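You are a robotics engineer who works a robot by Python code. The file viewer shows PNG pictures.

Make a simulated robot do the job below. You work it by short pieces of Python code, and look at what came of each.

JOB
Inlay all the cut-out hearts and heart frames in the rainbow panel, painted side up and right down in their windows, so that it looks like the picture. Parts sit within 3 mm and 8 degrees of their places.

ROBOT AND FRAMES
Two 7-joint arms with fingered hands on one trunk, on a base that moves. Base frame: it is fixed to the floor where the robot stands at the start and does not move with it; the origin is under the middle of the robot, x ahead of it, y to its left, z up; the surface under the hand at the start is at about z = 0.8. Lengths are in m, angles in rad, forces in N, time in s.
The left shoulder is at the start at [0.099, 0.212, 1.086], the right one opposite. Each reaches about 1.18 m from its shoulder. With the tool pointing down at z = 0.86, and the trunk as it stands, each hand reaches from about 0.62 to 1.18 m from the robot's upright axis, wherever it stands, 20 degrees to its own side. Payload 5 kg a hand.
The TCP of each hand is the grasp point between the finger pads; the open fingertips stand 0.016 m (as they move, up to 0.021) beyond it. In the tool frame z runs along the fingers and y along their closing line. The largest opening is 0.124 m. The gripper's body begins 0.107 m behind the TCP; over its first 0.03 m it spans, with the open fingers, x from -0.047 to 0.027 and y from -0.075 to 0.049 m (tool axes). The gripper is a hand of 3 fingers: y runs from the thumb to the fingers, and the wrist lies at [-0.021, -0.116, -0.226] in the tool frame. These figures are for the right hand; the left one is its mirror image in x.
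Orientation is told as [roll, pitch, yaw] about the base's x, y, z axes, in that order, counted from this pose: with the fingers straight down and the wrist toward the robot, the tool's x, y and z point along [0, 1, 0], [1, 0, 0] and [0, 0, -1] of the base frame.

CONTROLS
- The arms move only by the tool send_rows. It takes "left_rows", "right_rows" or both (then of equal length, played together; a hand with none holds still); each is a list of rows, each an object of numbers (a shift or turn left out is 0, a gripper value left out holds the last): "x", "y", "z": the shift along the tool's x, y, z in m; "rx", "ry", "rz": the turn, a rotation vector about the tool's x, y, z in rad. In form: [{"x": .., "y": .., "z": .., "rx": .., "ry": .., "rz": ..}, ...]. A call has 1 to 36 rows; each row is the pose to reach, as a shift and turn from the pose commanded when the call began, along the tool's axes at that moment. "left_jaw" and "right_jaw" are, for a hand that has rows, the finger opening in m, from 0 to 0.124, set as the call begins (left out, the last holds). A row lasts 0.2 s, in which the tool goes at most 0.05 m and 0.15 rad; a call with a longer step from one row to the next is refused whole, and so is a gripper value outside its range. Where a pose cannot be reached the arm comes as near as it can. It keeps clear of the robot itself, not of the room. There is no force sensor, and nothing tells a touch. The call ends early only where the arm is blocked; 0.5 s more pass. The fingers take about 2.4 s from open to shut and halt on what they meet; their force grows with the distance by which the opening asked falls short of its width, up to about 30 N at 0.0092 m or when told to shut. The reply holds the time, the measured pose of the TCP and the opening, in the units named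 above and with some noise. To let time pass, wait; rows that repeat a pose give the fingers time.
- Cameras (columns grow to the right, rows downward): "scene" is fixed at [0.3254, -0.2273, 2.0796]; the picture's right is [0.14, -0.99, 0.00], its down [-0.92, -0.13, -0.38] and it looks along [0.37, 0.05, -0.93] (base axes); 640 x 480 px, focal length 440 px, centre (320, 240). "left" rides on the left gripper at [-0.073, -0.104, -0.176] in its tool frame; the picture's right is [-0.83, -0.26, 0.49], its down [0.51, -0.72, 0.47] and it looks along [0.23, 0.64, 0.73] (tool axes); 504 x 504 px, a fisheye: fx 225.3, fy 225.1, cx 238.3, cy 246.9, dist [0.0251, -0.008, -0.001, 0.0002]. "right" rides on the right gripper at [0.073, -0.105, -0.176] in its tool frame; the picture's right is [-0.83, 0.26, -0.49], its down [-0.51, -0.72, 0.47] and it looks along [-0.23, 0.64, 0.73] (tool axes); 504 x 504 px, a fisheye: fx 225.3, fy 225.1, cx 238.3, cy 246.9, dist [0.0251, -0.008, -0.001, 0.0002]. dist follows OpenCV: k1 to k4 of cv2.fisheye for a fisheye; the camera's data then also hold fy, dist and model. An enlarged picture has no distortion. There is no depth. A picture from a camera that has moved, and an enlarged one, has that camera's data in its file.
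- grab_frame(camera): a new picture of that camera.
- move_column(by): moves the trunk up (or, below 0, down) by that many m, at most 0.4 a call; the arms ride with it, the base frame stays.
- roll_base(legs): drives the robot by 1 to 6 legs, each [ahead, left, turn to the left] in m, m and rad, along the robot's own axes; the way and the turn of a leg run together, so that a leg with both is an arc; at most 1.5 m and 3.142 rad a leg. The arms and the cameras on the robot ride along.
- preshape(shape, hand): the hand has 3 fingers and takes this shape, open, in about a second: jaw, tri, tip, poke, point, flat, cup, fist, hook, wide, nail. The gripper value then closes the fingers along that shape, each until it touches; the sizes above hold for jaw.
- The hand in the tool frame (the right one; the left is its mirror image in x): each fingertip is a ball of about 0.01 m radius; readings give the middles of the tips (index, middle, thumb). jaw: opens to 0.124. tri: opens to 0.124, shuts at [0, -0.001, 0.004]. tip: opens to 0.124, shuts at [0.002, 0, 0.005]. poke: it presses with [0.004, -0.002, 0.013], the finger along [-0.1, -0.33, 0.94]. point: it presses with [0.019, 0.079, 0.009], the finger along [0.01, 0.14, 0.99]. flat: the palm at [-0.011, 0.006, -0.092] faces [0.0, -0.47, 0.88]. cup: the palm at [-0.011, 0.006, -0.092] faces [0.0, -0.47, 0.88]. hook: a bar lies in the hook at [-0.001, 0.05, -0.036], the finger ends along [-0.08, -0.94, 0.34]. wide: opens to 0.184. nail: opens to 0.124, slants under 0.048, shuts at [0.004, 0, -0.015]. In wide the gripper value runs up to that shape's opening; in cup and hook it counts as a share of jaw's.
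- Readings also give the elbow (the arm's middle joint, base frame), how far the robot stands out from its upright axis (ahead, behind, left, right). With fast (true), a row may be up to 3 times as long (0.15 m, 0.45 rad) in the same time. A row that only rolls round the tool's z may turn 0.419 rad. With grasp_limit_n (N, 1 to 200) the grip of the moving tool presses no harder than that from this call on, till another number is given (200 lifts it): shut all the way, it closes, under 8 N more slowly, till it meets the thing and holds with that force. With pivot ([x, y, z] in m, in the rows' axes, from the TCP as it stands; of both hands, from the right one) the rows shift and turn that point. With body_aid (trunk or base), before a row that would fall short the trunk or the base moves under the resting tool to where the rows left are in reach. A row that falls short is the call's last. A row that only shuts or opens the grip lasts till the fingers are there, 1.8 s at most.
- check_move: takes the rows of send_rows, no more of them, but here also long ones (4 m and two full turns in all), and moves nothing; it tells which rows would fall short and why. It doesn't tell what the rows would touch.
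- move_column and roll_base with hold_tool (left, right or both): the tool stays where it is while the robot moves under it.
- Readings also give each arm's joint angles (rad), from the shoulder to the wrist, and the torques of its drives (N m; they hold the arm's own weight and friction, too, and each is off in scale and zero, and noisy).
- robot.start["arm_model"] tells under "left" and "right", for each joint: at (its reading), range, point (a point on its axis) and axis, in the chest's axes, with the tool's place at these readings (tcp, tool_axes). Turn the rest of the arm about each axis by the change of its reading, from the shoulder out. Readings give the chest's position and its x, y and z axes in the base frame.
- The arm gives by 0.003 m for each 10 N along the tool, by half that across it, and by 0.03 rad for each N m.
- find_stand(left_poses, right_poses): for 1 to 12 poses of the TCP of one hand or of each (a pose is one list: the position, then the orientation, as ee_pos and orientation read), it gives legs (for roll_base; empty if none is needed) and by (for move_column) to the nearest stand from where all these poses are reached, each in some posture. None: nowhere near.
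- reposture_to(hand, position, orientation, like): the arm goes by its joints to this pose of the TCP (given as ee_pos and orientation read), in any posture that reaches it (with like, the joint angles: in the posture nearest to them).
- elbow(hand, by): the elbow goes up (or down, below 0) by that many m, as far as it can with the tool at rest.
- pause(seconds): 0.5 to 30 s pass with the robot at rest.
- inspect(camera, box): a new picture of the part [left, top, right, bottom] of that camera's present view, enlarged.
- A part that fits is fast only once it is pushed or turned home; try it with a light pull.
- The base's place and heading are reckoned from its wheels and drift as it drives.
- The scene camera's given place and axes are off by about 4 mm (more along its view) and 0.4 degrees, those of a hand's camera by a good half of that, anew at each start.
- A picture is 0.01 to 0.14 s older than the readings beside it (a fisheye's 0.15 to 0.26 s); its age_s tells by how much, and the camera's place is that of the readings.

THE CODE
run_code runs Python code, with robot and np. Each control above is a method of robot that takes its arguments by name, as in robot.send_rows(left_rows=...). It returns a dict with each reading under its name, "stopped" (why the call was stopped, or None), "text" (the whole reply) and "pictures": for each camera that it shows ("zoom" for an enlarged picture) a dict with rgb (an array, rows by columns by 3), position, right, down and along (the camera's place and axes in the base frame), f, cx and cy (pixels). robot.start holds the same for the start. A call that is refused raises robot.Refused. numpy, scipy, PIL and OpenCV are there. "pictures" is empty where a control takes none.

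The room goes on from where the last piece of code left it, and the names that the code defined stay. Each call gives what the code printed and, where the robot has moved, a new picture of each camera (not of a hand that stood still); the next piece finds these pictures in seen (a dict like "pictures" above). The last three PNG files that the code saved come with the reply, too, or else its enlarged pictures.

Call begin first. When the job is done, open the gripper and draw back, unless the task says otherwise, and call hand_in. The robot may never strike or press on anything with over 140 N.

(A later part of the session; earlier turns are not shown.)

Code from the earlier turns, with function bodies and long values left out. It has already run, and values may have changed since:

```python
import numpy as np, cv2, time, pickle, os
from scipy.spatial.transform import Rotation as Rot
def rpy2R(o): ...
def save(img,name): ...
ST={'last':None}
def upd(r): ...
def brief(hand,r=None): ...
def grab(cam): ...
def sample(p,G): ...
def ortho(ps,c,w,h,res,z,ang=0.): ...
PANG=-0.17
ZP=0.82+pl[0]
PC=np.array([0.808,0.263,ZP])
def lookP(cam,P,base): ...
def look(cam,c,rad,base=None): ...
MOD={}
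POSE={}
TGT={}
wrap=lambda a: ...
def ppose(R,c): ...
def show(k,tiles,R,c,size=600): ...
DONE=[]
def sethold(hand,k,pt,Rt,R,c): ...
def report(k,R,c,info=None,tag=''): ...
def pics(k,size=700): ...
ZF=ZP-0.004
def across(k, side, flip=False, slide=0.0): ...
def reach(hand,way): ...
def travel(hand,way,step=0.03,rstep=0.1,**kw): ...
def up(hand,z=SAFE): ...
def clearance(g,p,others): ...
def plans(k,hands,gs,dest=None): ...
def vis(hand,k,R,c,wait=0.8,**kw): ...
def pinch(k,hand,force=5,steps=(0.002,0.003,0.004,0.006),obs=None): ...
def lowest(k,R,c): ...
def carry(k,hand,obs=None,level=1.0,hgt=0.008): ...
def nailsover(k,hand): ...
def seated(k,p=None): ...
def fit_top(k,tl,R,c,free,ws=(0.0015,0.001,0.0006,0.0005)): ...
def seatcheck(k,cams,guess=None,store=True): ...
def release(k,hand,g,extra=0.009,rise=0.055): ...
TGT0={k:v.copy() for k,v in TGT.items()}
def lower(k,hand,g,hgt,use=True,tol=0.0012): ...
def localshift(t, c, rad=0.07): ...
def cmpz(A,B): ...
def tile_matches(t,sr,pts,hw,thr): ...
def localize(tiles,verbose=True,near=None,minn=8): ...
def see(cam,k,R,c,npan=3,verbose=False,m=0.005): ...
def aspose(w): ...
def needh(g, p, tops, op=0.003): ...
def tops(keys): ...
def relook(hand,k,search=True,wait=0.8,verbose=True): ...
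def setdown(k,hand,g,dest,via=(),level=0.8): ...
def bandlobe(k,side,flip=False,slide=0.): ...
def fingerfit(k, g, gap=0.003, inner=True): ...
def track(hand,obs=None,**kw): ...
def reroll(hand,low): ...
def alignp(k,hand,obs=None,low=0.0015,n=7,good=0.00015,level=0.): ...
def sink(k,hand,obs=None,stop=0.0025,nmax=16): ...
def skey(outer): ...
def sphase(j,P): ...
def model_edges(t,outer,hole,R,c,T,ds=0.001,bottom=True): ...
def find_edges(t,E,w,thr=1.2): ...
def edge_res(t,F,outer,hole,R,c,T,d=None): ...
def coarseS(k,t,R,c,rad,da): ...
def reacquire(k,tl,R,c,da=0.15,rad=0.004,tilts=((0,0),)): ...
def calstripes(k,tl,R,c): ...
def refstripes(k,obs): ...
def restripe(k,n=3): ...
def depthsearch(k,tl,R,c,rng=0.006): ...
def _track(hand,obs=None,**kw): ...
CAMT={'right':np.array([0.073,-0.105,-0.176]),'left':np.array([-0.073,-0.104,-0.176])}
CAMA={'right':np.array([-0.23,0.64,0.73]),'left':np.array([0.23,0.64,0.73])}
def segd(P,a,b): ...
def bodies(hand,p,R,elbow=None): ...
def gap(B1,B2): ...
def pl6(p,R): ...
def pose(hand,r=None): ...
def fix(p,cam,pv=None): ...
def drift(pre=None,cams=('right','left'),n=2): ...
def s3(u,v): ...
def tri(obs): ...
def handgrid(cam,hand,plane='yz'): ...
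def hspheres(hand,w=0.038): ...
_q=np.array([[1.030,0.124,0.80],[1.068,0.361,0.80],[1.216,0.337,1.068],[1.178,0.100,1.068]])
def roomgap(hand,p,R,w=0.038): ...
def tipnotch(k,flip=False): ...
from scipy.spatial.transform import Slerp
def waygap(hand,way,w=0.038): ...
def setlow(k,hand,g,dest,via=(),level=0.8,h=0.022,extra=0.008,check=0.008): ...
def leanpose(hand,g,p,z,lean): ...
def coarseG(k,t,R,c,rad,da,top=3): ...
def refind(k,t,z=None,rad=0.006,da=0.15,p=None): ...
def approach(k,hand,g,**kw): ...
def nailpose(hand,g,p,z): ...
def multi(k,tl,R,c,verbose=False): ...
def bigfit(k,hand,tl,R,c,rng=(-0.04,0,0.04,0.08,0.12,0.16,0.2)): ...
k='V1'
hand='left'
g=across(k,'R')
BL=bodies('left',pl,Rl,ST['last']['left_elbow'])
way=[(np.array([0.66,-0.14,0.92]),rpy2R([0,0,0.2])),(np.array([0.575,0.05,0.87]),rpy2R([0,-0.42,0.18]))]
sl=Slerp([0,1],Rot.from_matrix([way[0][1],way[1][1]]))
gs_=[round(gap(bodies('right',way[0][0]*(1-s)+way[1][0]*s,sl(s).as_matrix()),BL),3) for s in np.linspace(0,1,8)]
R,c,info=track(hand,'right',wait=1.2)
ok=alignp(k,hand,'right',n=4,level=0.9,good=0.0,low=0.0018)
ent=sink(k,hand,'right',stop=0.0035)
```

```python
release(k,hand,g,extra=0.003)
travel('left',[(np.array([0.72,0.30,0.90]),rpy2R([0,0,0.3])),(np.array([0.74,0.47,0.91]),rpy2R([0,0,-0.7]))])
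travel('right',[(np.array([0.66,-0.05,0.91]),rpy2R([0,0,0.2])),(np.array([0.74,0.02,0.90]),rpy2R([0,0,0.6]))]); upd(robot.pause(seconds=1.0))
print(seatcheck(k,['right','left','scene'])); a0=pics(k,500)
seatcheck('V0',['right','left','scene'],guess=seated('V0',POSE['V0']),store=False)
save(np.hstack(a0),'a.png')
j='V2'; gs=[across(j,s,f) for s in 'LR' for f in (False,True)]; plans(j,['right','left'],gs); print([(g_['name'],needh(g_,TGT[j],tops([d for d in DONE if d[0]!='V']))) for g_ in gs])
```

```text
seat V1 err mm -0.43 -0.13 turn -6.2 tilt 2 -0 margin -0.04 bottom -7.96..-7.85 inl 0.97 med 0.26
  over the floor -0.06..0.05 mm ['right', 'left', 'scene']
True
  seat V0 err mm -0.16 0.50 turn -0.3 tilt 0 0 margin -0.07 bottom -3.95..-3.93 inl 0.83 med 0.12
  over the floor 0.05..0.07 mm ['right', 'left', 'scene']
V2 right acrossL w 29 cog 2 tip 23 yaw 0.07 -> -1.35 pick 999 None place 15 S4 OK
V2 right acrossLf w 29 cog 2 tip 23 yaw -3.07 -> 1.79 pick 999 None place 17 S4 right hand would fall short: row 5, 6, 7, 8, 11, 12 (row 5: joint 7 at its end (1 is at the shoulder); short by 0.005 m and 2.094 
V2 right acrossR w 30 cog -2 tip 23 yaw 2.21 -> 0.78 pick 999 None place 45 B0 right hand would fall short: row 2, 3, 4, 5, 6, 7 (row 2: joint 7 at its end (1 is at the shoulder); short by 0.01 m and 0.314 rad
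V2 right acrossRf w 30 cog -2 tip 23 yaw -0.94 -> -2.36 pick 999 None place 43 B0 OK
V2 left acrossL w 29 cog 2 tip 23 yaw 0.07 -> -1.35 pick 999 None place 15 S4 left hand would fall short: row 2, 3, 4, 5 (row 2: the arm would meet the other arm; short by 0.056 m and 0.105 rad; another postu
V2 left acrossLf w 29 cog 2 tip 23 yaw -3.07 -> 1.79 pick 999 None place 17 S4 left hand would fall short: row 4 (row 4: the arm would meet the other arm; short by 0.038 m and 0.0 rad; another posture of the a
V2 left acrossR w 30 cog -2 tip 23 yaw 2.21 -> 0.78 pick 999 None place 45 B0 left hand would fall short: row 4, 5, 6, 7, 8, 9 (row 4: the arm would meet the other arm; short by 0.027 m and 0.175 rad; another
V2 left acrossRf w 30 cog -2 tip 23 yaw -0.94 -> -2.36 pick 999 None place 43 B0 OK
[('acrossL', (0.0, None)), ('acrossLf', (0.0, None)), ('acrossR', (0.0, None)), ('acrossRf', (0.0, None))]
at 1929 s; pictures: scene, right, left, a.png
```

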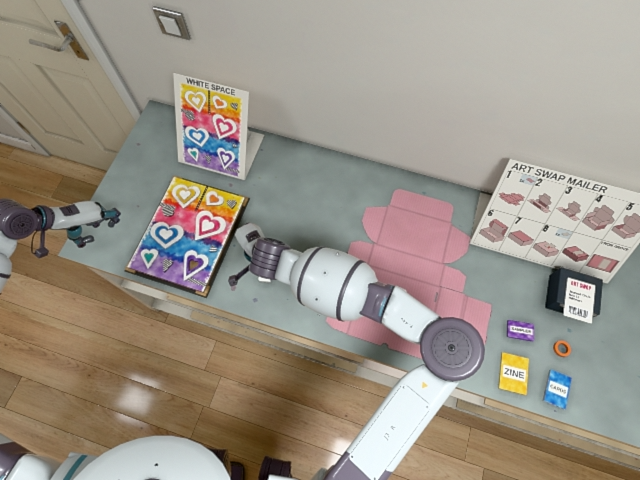

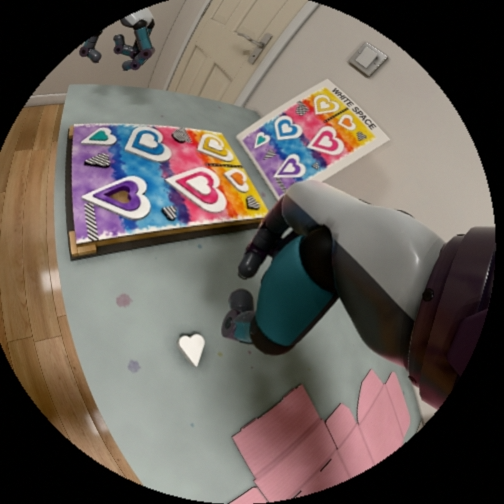

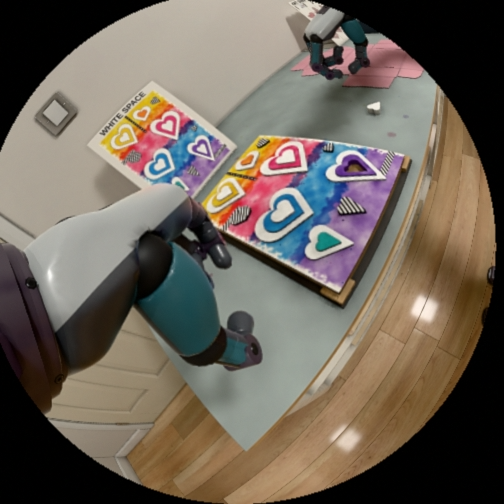

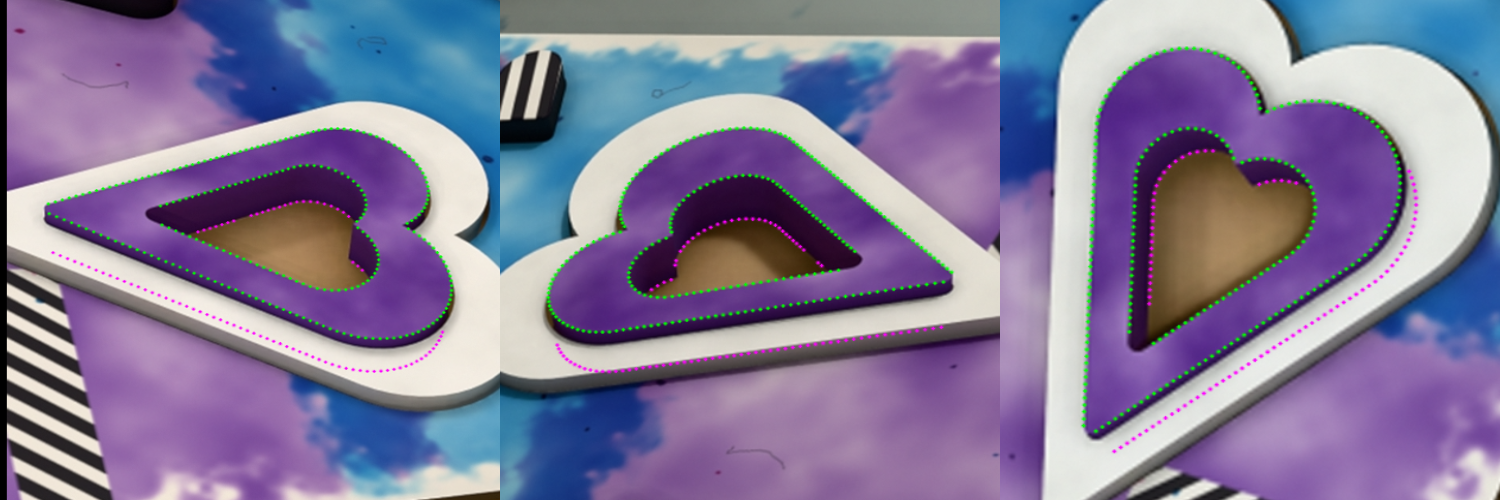

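```python
travel('left',[(np.array([0.68,0.60,0.91]),rpy2R([0,0,-0.6]))],jaw=0.035)
k='V2';hand='right';g=across(k,'L'); ST['goodinl']={}; ST['locked']=None
info=approach(k,hand,g,extra=0.006)
lower(k,hand,g,0.009,tol=0.0009)
a0=pics(k,600)
ims=pinch(k,hand,force=4,steps=(0.003,0.004,0.006))
save(np.hstack(a0+ims),'a.png')
```

```text
seen V2 [ 0.7002 -0.0101  1.1804] moved [ 0.1961 -1.4965  7.5149] inl 0.41 med 0.66 loc (135, array([ 1.3, -0.2,  0. ]))
  at 20.9 nails off [ 0.6287  0.1647 -0.0933] part moved [-0.0308 -0.0669 -6.4633] inl 0.52 grip 0.0351
  at 9.0 nails off [0.508  0.4669 1.0717] part moved [  0.0315   0.2019 -11.5787] inl 0.56 grip 0.0351
  at 9.0 nails off [-0.4698  0.2239  0.0349] part moved [  0.0421   0.1799 -10.9223] inl 0.56 grip 0.0351
  seen V2 [ 0.6988 -0.0101  1.1749] moved [-1.4593 -0.0161 -5.5363] inl 0.51 med 0.39 loc (129, array([ 0.2, -1.2,  0.2]))
  grip 0.0214 [[0.0053, 0.0193, -0.0144], [-0.0114, -0.0047, -0.0663], [0.0028, -0.0239, -0.0158]]
  lift: nails 12.0 bottom -0.6..1.9 tilt(tool x,y) [0.063 0.055] in hand [-1.3 -5.2 -8.1] inl 0.48 grip 0.0201
  lift: nails 16.0 bottom 4.1..6.7 tilt(tool x,y) [0.062 0.062] in hand [-1.1 -5.8 -8.8] inl 0.52 grip 0.0201
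  lift: nails 21.8 bottom 10.0..12.7 tilt(tool x,y) [0.062 0.062] in hand [-1.1 -5.9 -8.9] inl 0.52 grip 0.0201
at 1946 s; pictures: scene, right, left, a.png
```

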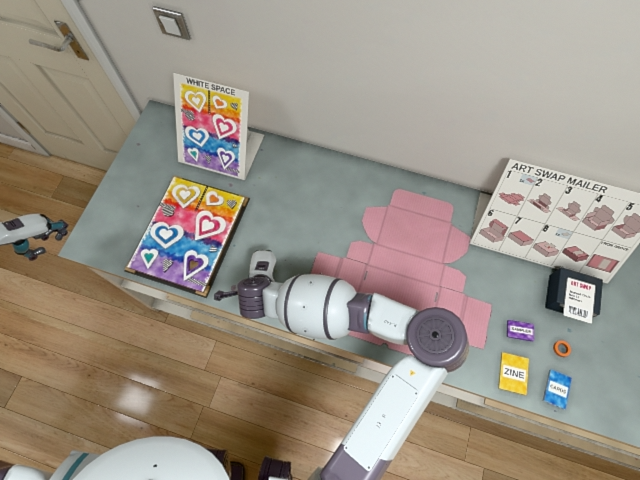

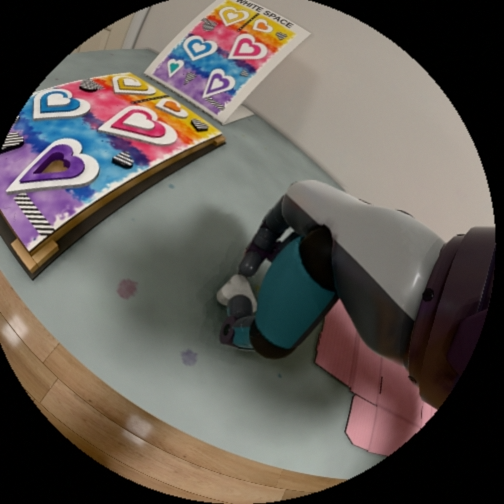

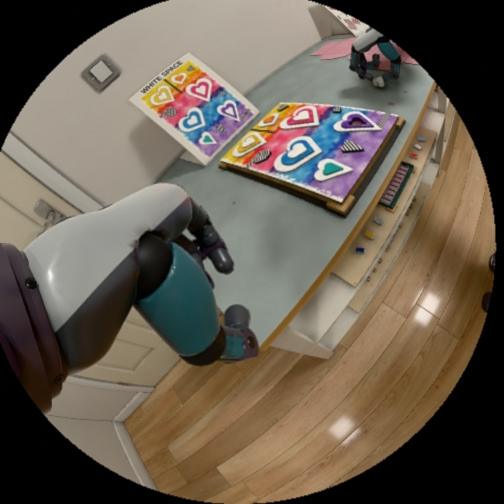

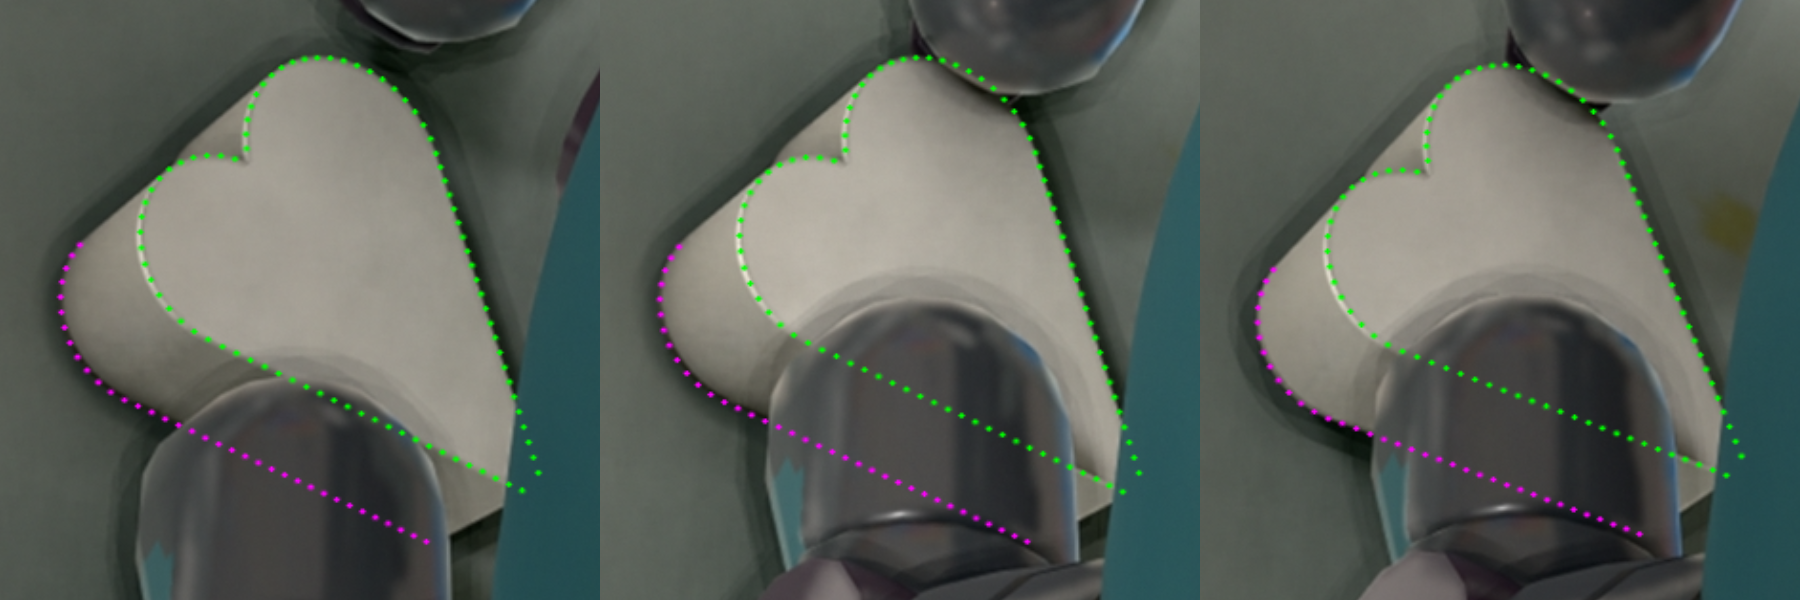

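```python
carry(k,hand,obs=None,level=0.7,hgt=0.009); R,c,_=ST['fit']; a0=pics(k,600); brief('right')
pr,Rr_=pose('right'); BR_=bodies('right',pr,Rr_,ST['last']['right_elbow']); print(ST['last']['right_elbow'])
for p,rpy in [((0.62,0.40,0.87),(0,-0.42,-0.3)),((0.60,0.42,0.87),(0,-0.42,-0.3)),((0.58,0.40,0.87),(0,-0.5,-0.1)),((0.62,0.48,0.87),(0,-0.42,-0.5)),((0.56,0.42,0.86),(0,-0.5,-0.2))]:
    Rr=rpy2R(rpy); p=np.array(p); cp=p+Rr@CAMT['left']; d=c-cp; L=np.linalg.norm(d)
    print(p,rpy,'cam',cp,'az %.2f el %.2f cos %.2f'%(np.arctan2(d[1],d[0]),np.arcsin(-d[2]/L),d@(Rr@CAMA['left'])/L),'gap %.3f'%gap(bodies('left',p,Rr),BR_),reach('left',[(p+[0,0.1,0.02],Rr),(p,Rr)])[1][:90])
t,b=see('scene',k,R,c,m=0.008); a0+=show(k,[t],R,c,600)
save(np.hstack(a0),'a.png')
```

```text
over V2 err mm 1.52 -1.66 turn 6.1 tilt 18 -3 margin -1.78 bottom 8.06..8.73 inl 0.56 med 0.15
right t 1953.6 pos [0.7059, 0.2046, 0.8426] ori [0.042, -0.056, -1.453] grip 0.02 q [2.332, -0.185, -1.827, 1.285, -1.581, 2.011, -0.278] stopped None
[0.5614, -0.092, 1.1511]
[0.62 0.4  0.87] (0, -0.42, -0.3) cam [0.4391 0.3795 0.9883] az -0.56 el 0.41 cos 0.89 gap 0.028 every row is in reach
[0.6  0.42 0.87] (0, -0.42, -0.3) cam [0.4191 0.3995 0.9883] az -0.58 el 0.38 cos 0.88 gap 0.053 every row is in reach
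[0.58 0.4  0.87] (0, -0.5, -0.1) cam [0.3979 0.3449 0.9746] az -0.41 el 0.36 cos 0.87 gap 0.063 every row is in reach
[0.62 0.48 0.87] (0, -0.42, -0.5) cam [0.4387 0.4959 0.9883] az -0.82 el 0.34 cos 0.86 gap 0.092 every row is in reach
[0.56 0.42 0.86] (0, -0.5, -0.2) cam [0.3734 0.3834 0.9646] az -0.48 el 0.30 cos 0.88 gap 0.094 every row is in reach
at 1954 s; pictures: scene, right, a.png
```

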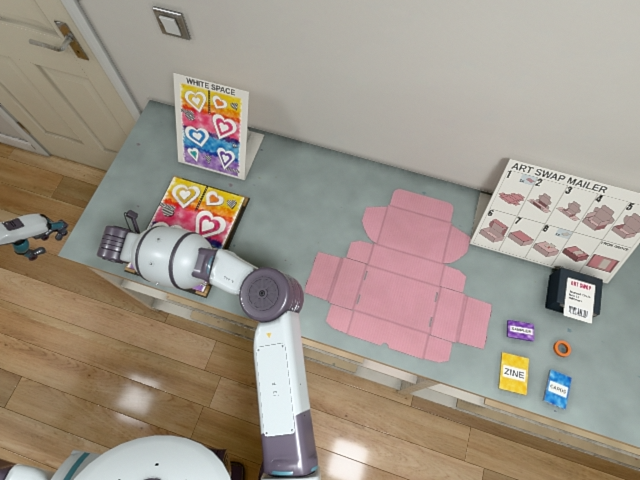

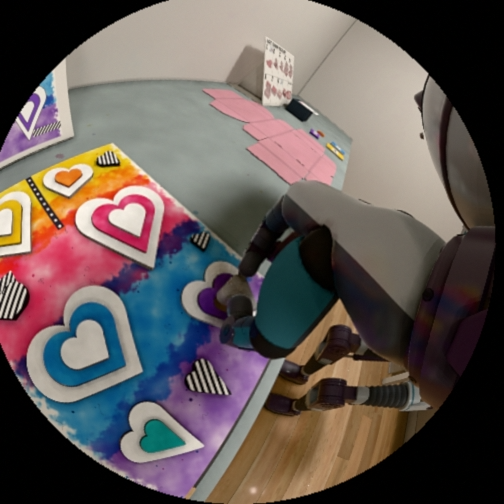

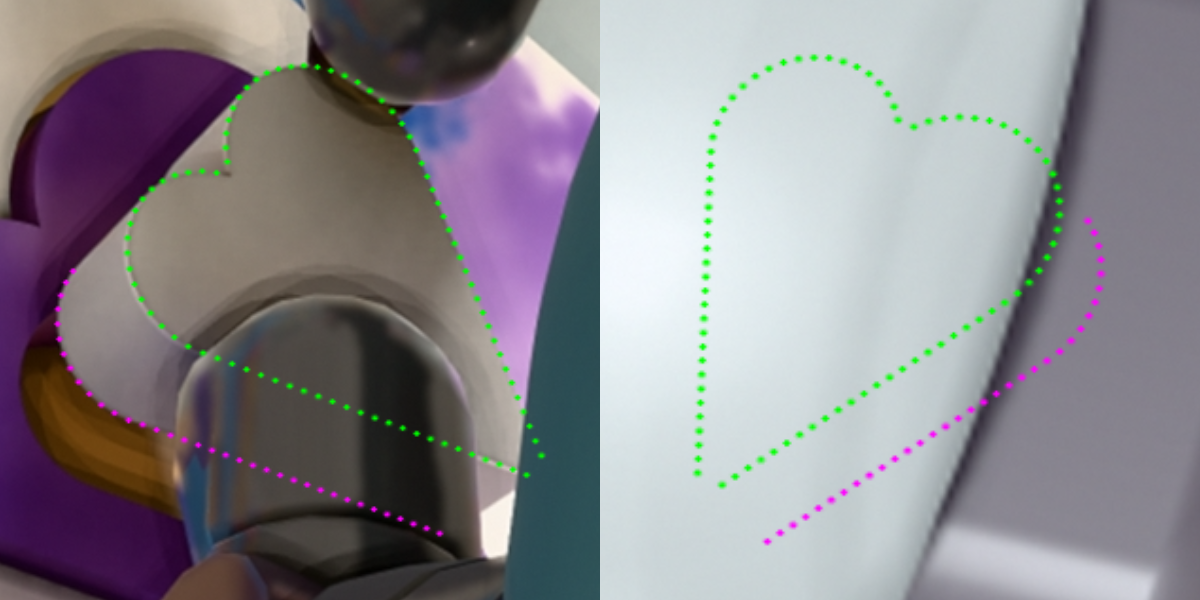

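```python
Rr=rpy2R([0,-0.42,-0.25]); p=np.array([0.59,0.42,0.875]); print(gap(bodies('left',p,Rr),BR_))
travel('left',[(p+[0,0.1,0.02],Rr),(p,Rr)],step=0.02)
R,c,info=track(hand,'left',wait=1.2); report(k,R,c,info,'two views')
r_=multi(k,ST['tl'],R,c); ST['fit']=r_; sethold(hand,k,*ST['pt'],*r_[:2]); report(k,*r_,'best')
save(np.hstack(pics(k,800)),'a.png')
```

```text
0.05709698058131771
two views V2 err mm 1.29 -1.68 turn 3.2 tilt 23 -3 margin -1.65 bottom 7.32..8.17 inl 0.60 med 0.25
best V2 err mm 1.31 -1.76 turn 8.2 tilt 20 -1 margin -1.72 bottom 7.31..8.05 inl 0.62 med 0.29
at 1958 s; pictures: scene, left, a.png
```

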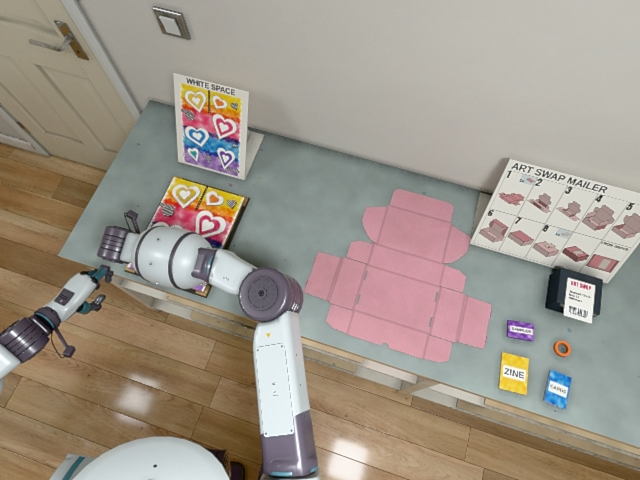

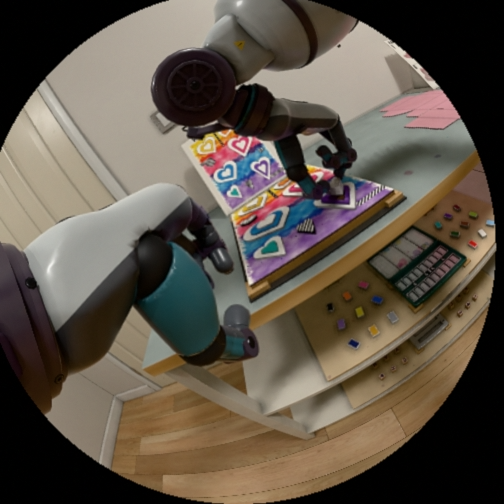

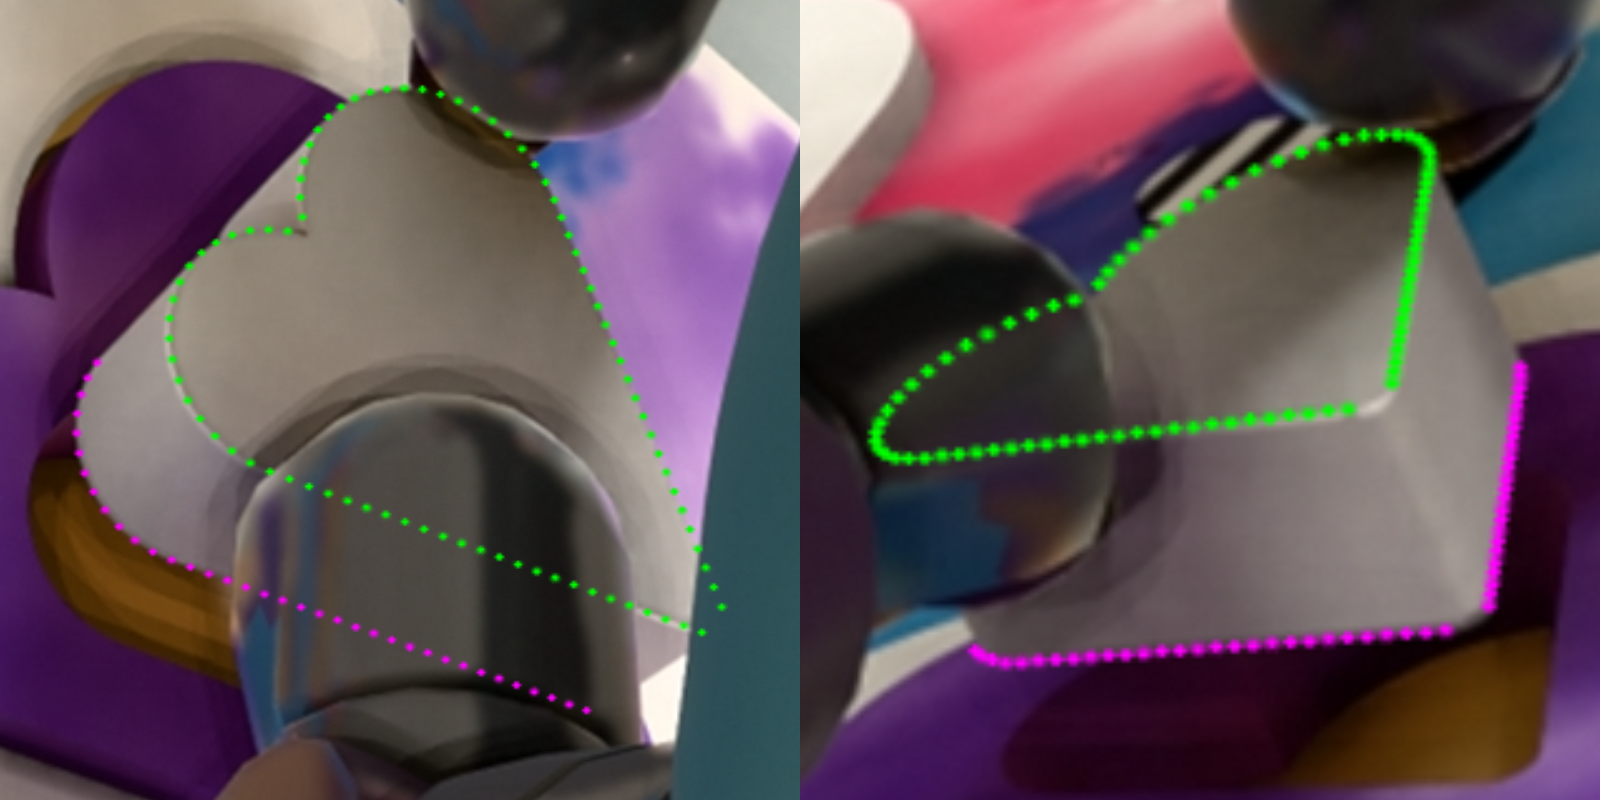

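```python
ok=alignp(k,hand,'left',n=4,level=0.9,good=-0.00005,low=0.0018); print(ok)
save(np.hstack(pics(k,700)),'a.png')
```

```text
align V2 err mm -0.17 -0.12 turn 7.9 tilt -8 9 margin 0.15 bottom 2.20..2.62 inl 0.51 med 0.34
True
at 1960 s; pictures: scene, right, a.png
```

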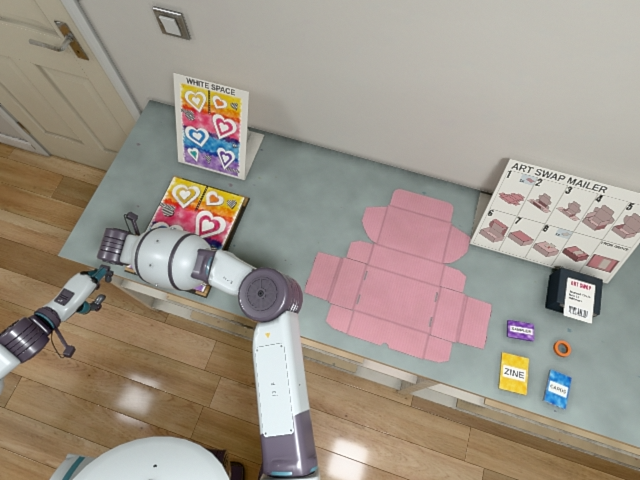

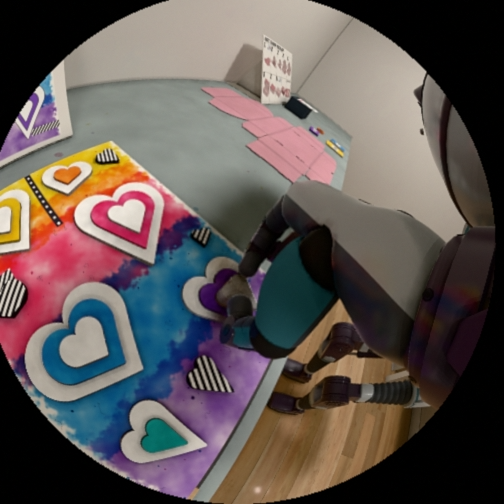

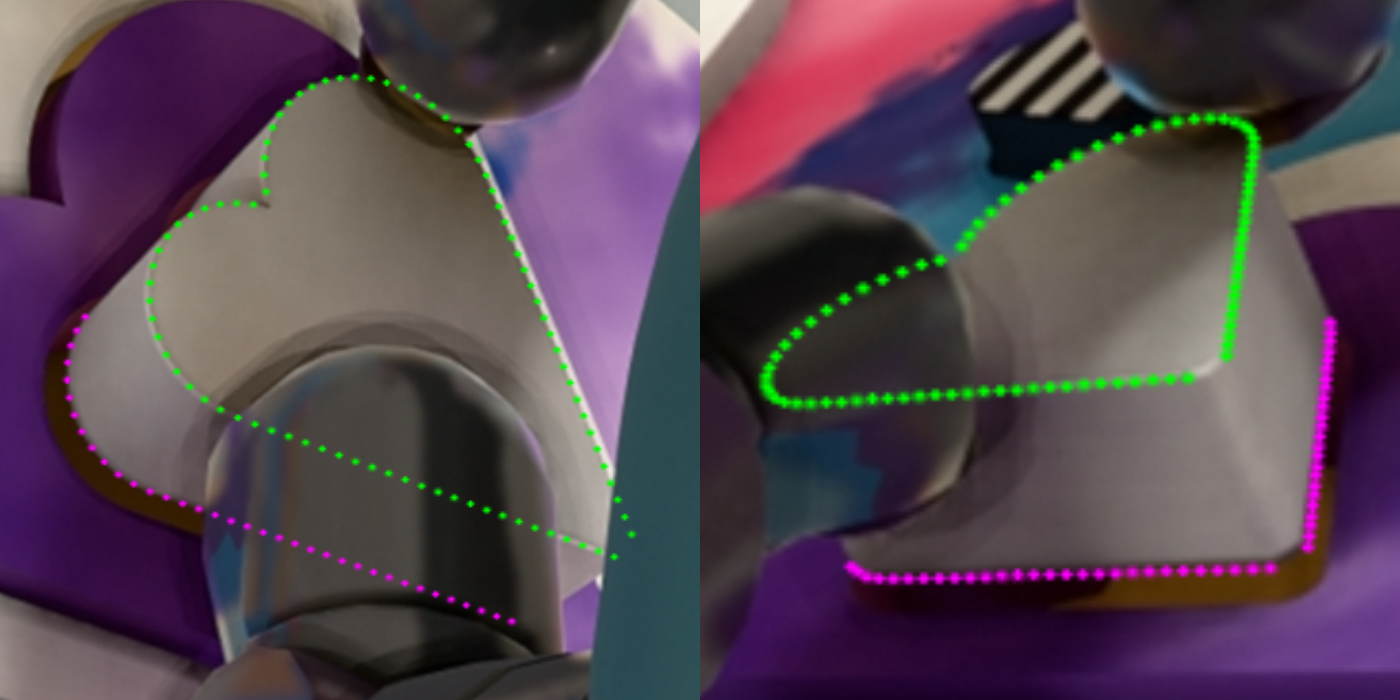

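```python
ent=sink(k,hand,'left',stop=0.0032); print(ent)
save(np.hstack(pics(k,700)),'a.png')
```

```text
reacquired: inl 0.43 -> 0.48
  down  nails 11.8 push -0.0 V2 err mm -0.17 -0.01 turn -2.5 tilt -4 7 margin 0.31 bottom 0.37..0.63 inl 0.48 med 0.51
  reacquired: inl 0.48 -> 0.51
  down  nails 10.8 push -0.0 V2 err mm -0.20 0.09 turn -7.2 tilt -1 3 margin 0.22 bottom -0.49..-0.41 inl 0.51 med 0.48
  reacquired: inl 0.39 -> 0.42
  down  nails 9.7 push -0.1 V2 err mm -0.26 0.90 turn -5.4 tilt -3 3 margin -0.55 bottom -1.63..-1.49 inl 0.42 med 0.56
  down  nails 7.2 push 0.4 V2 err mm -0.20 0.60 turn 4.3 tilt -10 7 margin -0.21 bottom -4.53..-4.08 inl 0.38 med 0.41
  reacquired: inl 0.42 -> 0.43
  down  nails 4.4 push -0.4 V2 err mm -0.31 0.24 turn 15.1 tilt -22 1 margin -0.01 bottom -7.75..-6.94 inl 0.43 med 0.41
  down  nails 4.3 push 0.5 V2 err mm -0.37 0.28 turn 3.3 tilt 4 22 margin 0.08 bottom -7.59..-6.88 inl 0.43 med 0.48
  reacquired: inl 0.42 -> 0.42
  down  nails 3.0 push 0.1 V2 err mm -0.39 0.11 turn 2.9 tilt 9 27 margin 0.22 bottom -9.14..-8.26 inl 0.42 med 0.53
True
at 1969 s; pictures: scene, right, a.png
```

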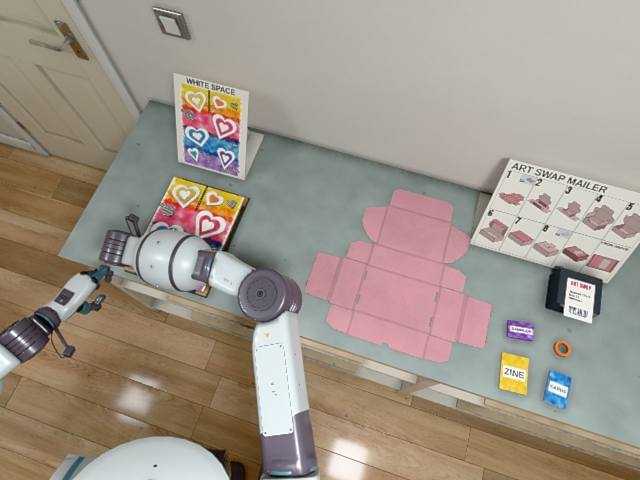

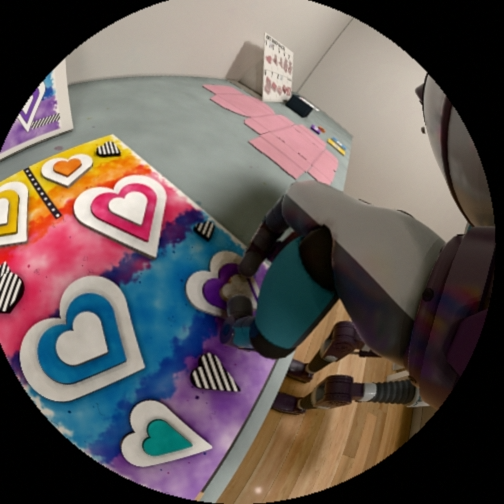

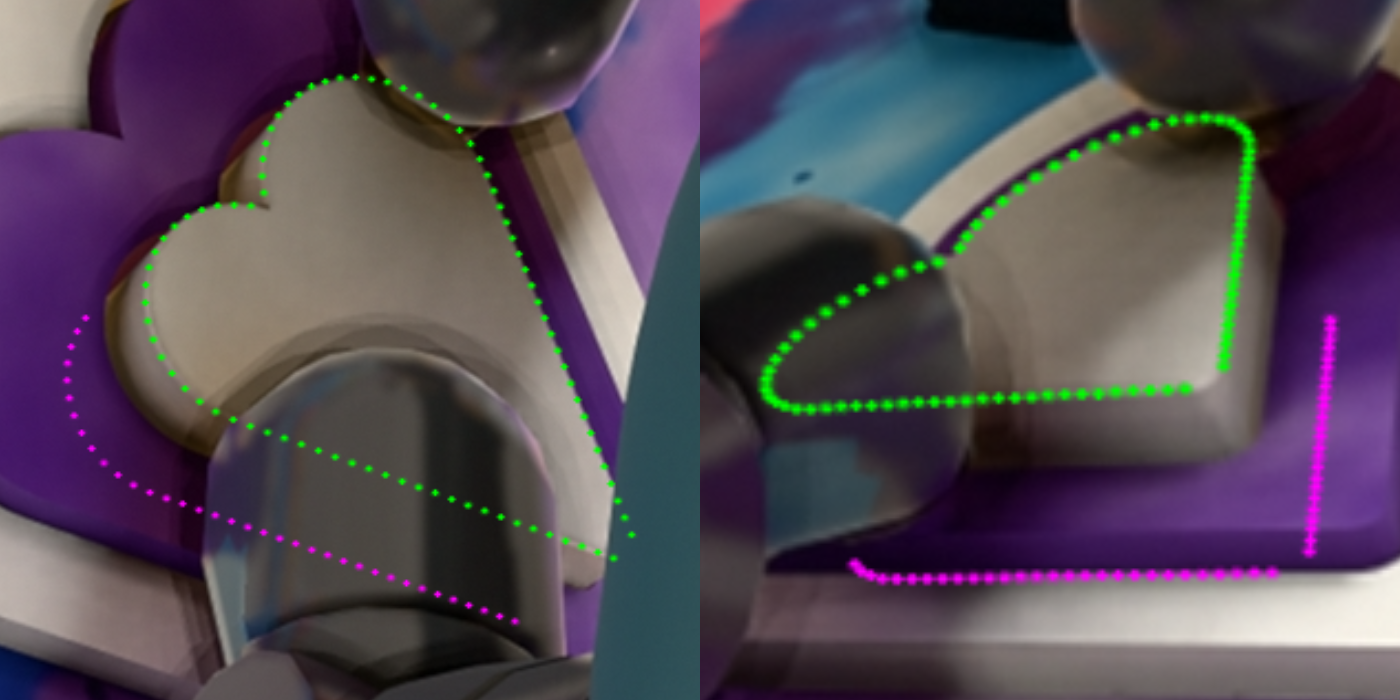

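```python
release(k,hand,g,extra=0.003)
travel('left',[(np.array([0.60,0.54,0.90]),rpy2R([0,-0.3,-0.3])),(np.array([0.82,0.52,0.92]),rpy2R([0,0,-0.65]))])
travel('right',[up('right',0.91),(np.array([0.84,-0.02,0.92]),rpy2R([0,0,0.6]))]); upd(robot.pause(seconds=1.5))
print(seatcheck('V2',['right','left','scene'])); a0=pics('V2',600); save(np.hstack(a0),'a.png')
import io,contextlib
print(len(DONE),sorted(set(MOD)-set(DONE)))
for j in sorted(MOD):
    with contextlib.redirect_stdout(io.StringIO()): seatcheck(j,['right','left','scene'],guess=seated(j,POSE[j]),store=False)
    R,c,info=ST['fit']; lo=lowest(j,R,c); e=ppose(R,c)-TGT0[j]
    print(j,'off %.2f mm turn %.2f deg, over floor %.2f..%.2f mm, inl %.2f views %d'%(np.linalg.norm(e[:2])*1000,np.degrees(wrap(e[2])),(lo[0]-ZF)*1000,(lo[1]-ZF)*1000,info['inl'],len(ST['tl'])))
```

```text
seat V2 err mm -0.15 0.25 turn 14.5 tilt -0 -2 margin 0.02 bottom -10.91..-10.86 inl 0.99 med 0.30
  over the floor -0.01..0.04 mm ['right', 'left', 'scene']
True
20 []
B0 off 0.46 mm turn -0.28 deg, over floor 0.06..0.09 mm, inl 0.83 views 3
B1 off 1.01 mm turn -0.61 deg, over floor -0.18..0.10 mm, inl 0.77 views 3
B2 off 1.37 mm turn -0.32 deg, over floor -0.10..0.17 mm, inl 0.99 views 3
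O0 off 0.56 mm turn -0.34 deg, over floor 0.04..0.25 mm, inl 0.88 views 3
O1 off 0.65 mm turn -0.23 deg, over floor -0.11..-0.00 mm, inl 0.95 views 3
P0 off 0.63 mm turn 0.25 deg, over floor 0.07..0.11 mm, inl 0.84 views 3
P1 off 0.85 mm turn 0.62 deg, over floor -0.17..0.03 mm, inl 0.80 views 3
P2 off 1.03 mm turn 0.73 deg, over floor -0.10..0.06 mm, inl 1.00 views 3
S1 off 0.59 mm turn 0.43 deg, over floor 0.01..0.11 mm, inl 0.93 views 3
S2 off 0.47 mm turn -0.49 deg, over floor -0.03..0.06 mm, inl 0.88 views 3
S3 off 0.58 mm turn 0.15 deg, over floor -0.05..0.05 mm, inl 0.94 views 3
S4 off 0.21 mm turn -0.92 deg, over floor 0.01..0.10 mm, inl 0.89 views 3
T0 off 0.48 mm turn 0.47 deg, over floor 0.07..0.10 mm, inl 0.86 views 3
T1 off 0.70 mm turn 0.61 deg, over floor -0.34..0.02 mm, inl 0.91 views 3
V0 off 0.57 mm turn 0.04 deg, over floor 0.06..0.15 mm, inl 0.86 views 3
V1 off 1.00 mm turn 0.09 deg, over floor -0.04..-0.00 mm, inl 0.77 views 3
V2 off 0.97 mm turn 0.45 deg, over floor -0.01..0.07 mm, inl 0.99 views 3
Y0 off 0.28 mm turn 0.04 deg, over floor 0.02..0.25 mm, inl 0.85 views 3
Y1 off 0.19 mm turn 0.36 deg, over floor -0.16..0.16 mm, inl 0.73 views 3
Y2 off 0.23 mm turn 0.00 deg, over floor -0.19..0.28 mm, inl 1.00 views 3
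at 1984 s; pictures: scene, right, left, a.png
```

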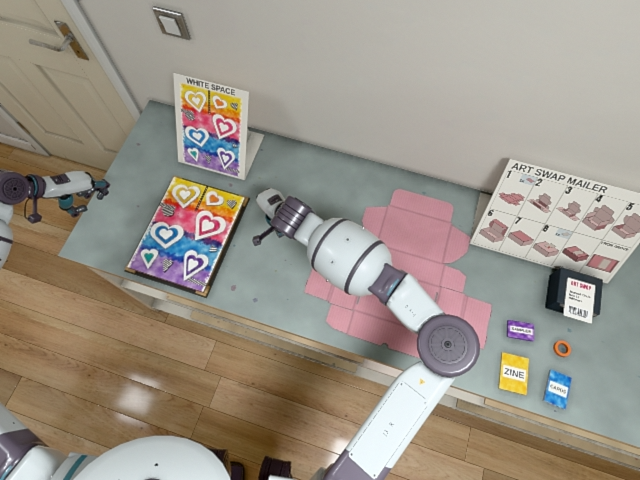

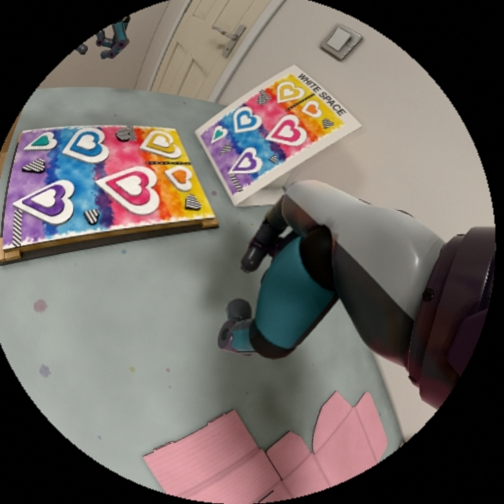

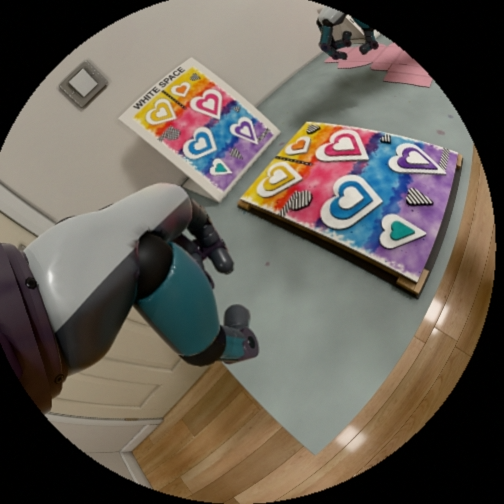

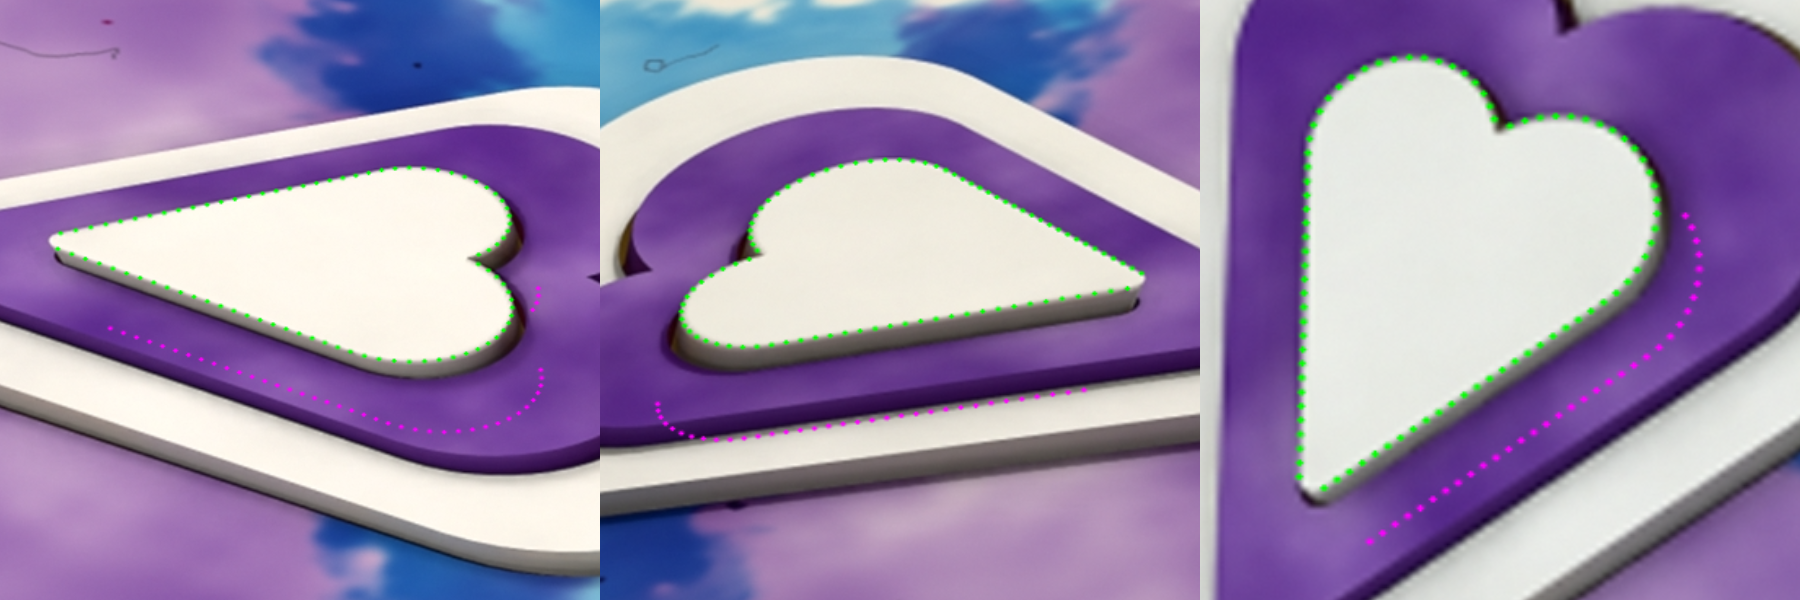

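```python
travel('right',[(np.array([0.70,-0.16,0.98]),rpy2R([0,0,0.2]))],jaw=0.08)
travel('left',[(np.array([0.66,0.60,0.98]),rpy2R([0,0,-0.4]))],jaw=0.08)
r=upd(robot.pause(seconds=2.0)); print(r['left_grip_width'],r['right_grip_width'])
bs=fix(grab('scene'),'scene')
tp=fix(look('scene',PC,0.19,base=bs),'scene'); A=ortho([tp],PC,0.25,0.34,0.0004,ZP+0.005,PANG)
tc=fix(lookP('scene',_q,bs),'scene'); u,v=np.meshgrid(np.linspace(1.02,-0.02,A.shape[1]),np.linspace(1.02,-0.02,A.shape[0])); u=u[...,None]; v=v[...,None]
B=sample(tc,(_q[0]*(1-u)+_q[1]*u)*(1-v)+(_q[3]*(1-u)+_q[2]*u)*v)[0]
save(np.hstack([B,A]),'a.png')
s0=robot.start['pictures']['scene']['rgb']; s1=bs['rgb']
save(np.hstack([s0,s1,np.clip(np.abs(s0.astype(int)-s1)*3,0,255).astype(np.uint8)]),'b.png')
```

```text
0.0804 0.0786
at 1991 s; pictures: scene, right, left, a.png, b.png
```

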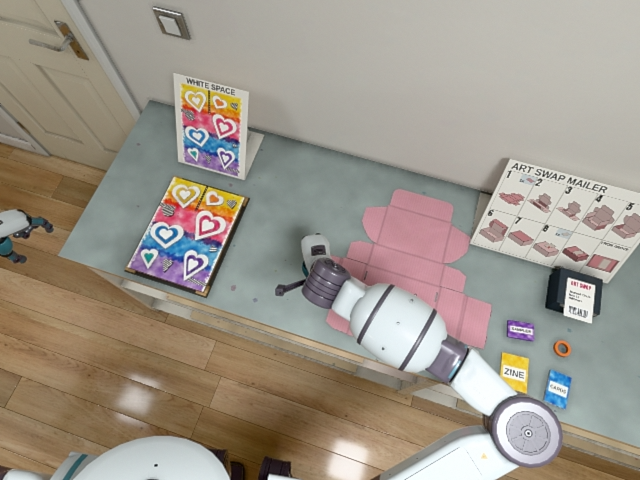

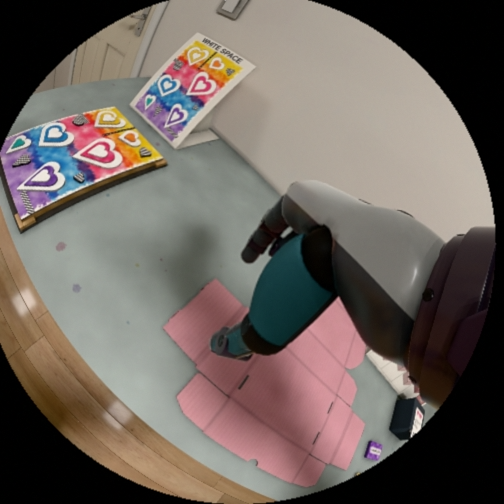

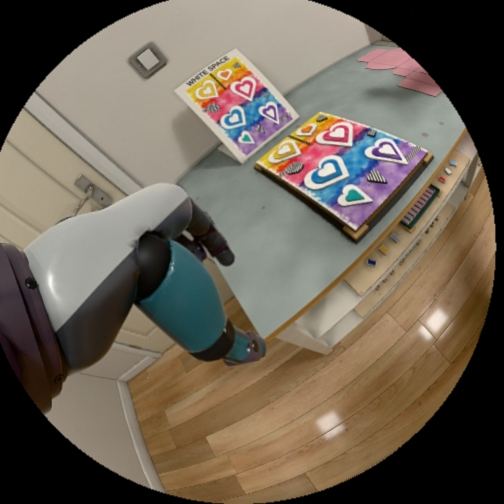

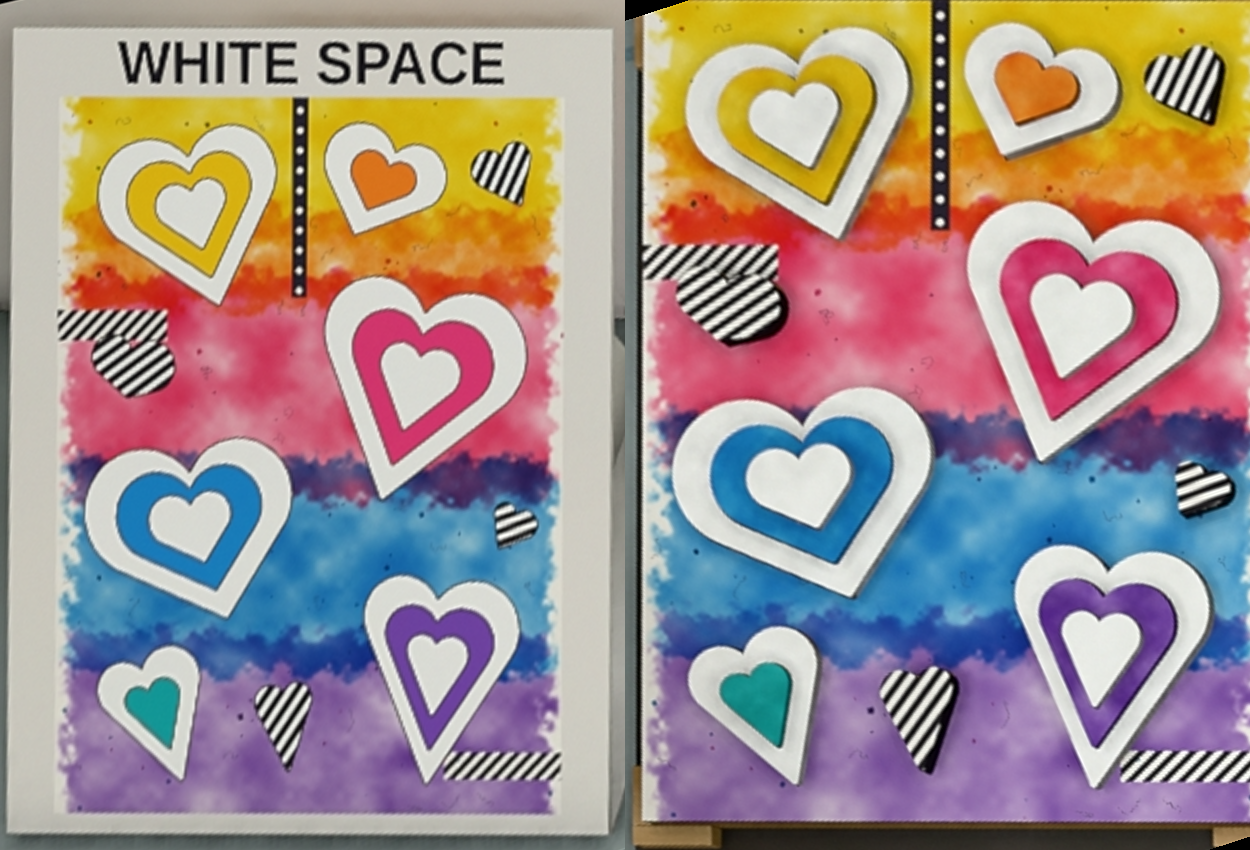

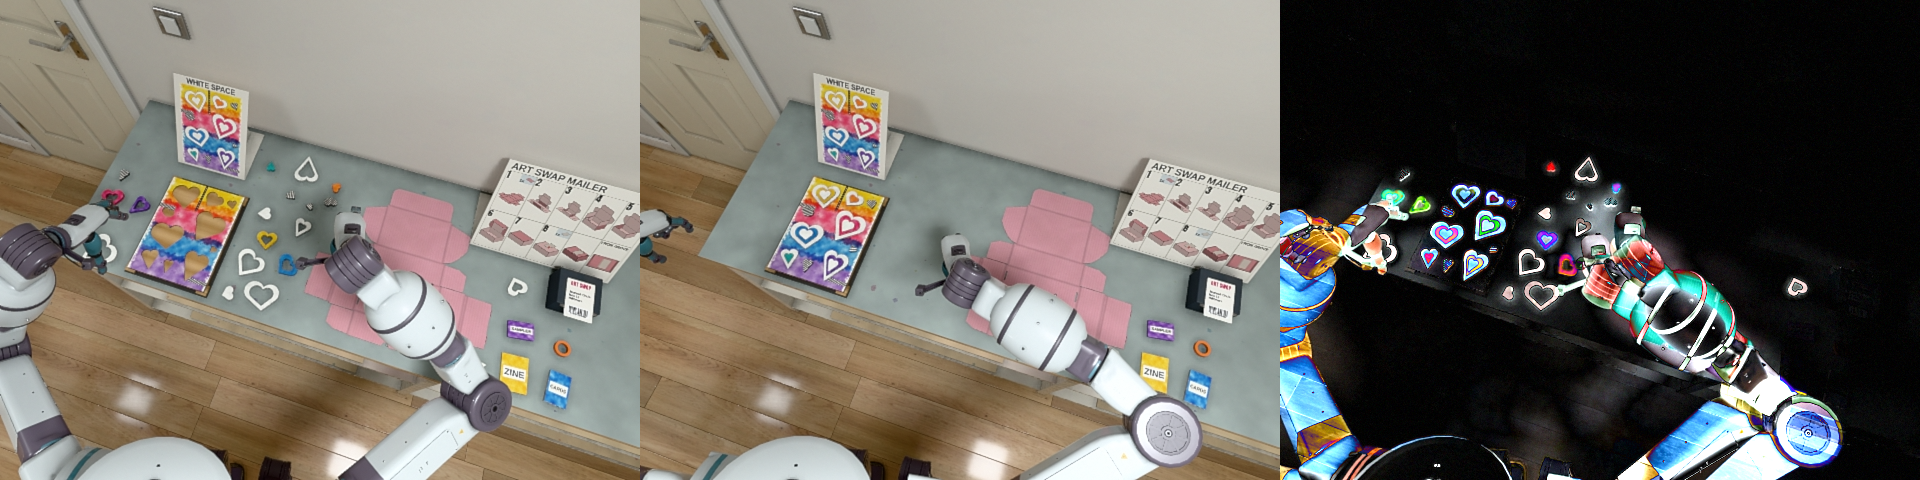

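Request:
hand_in()

```text
Handed in.
```

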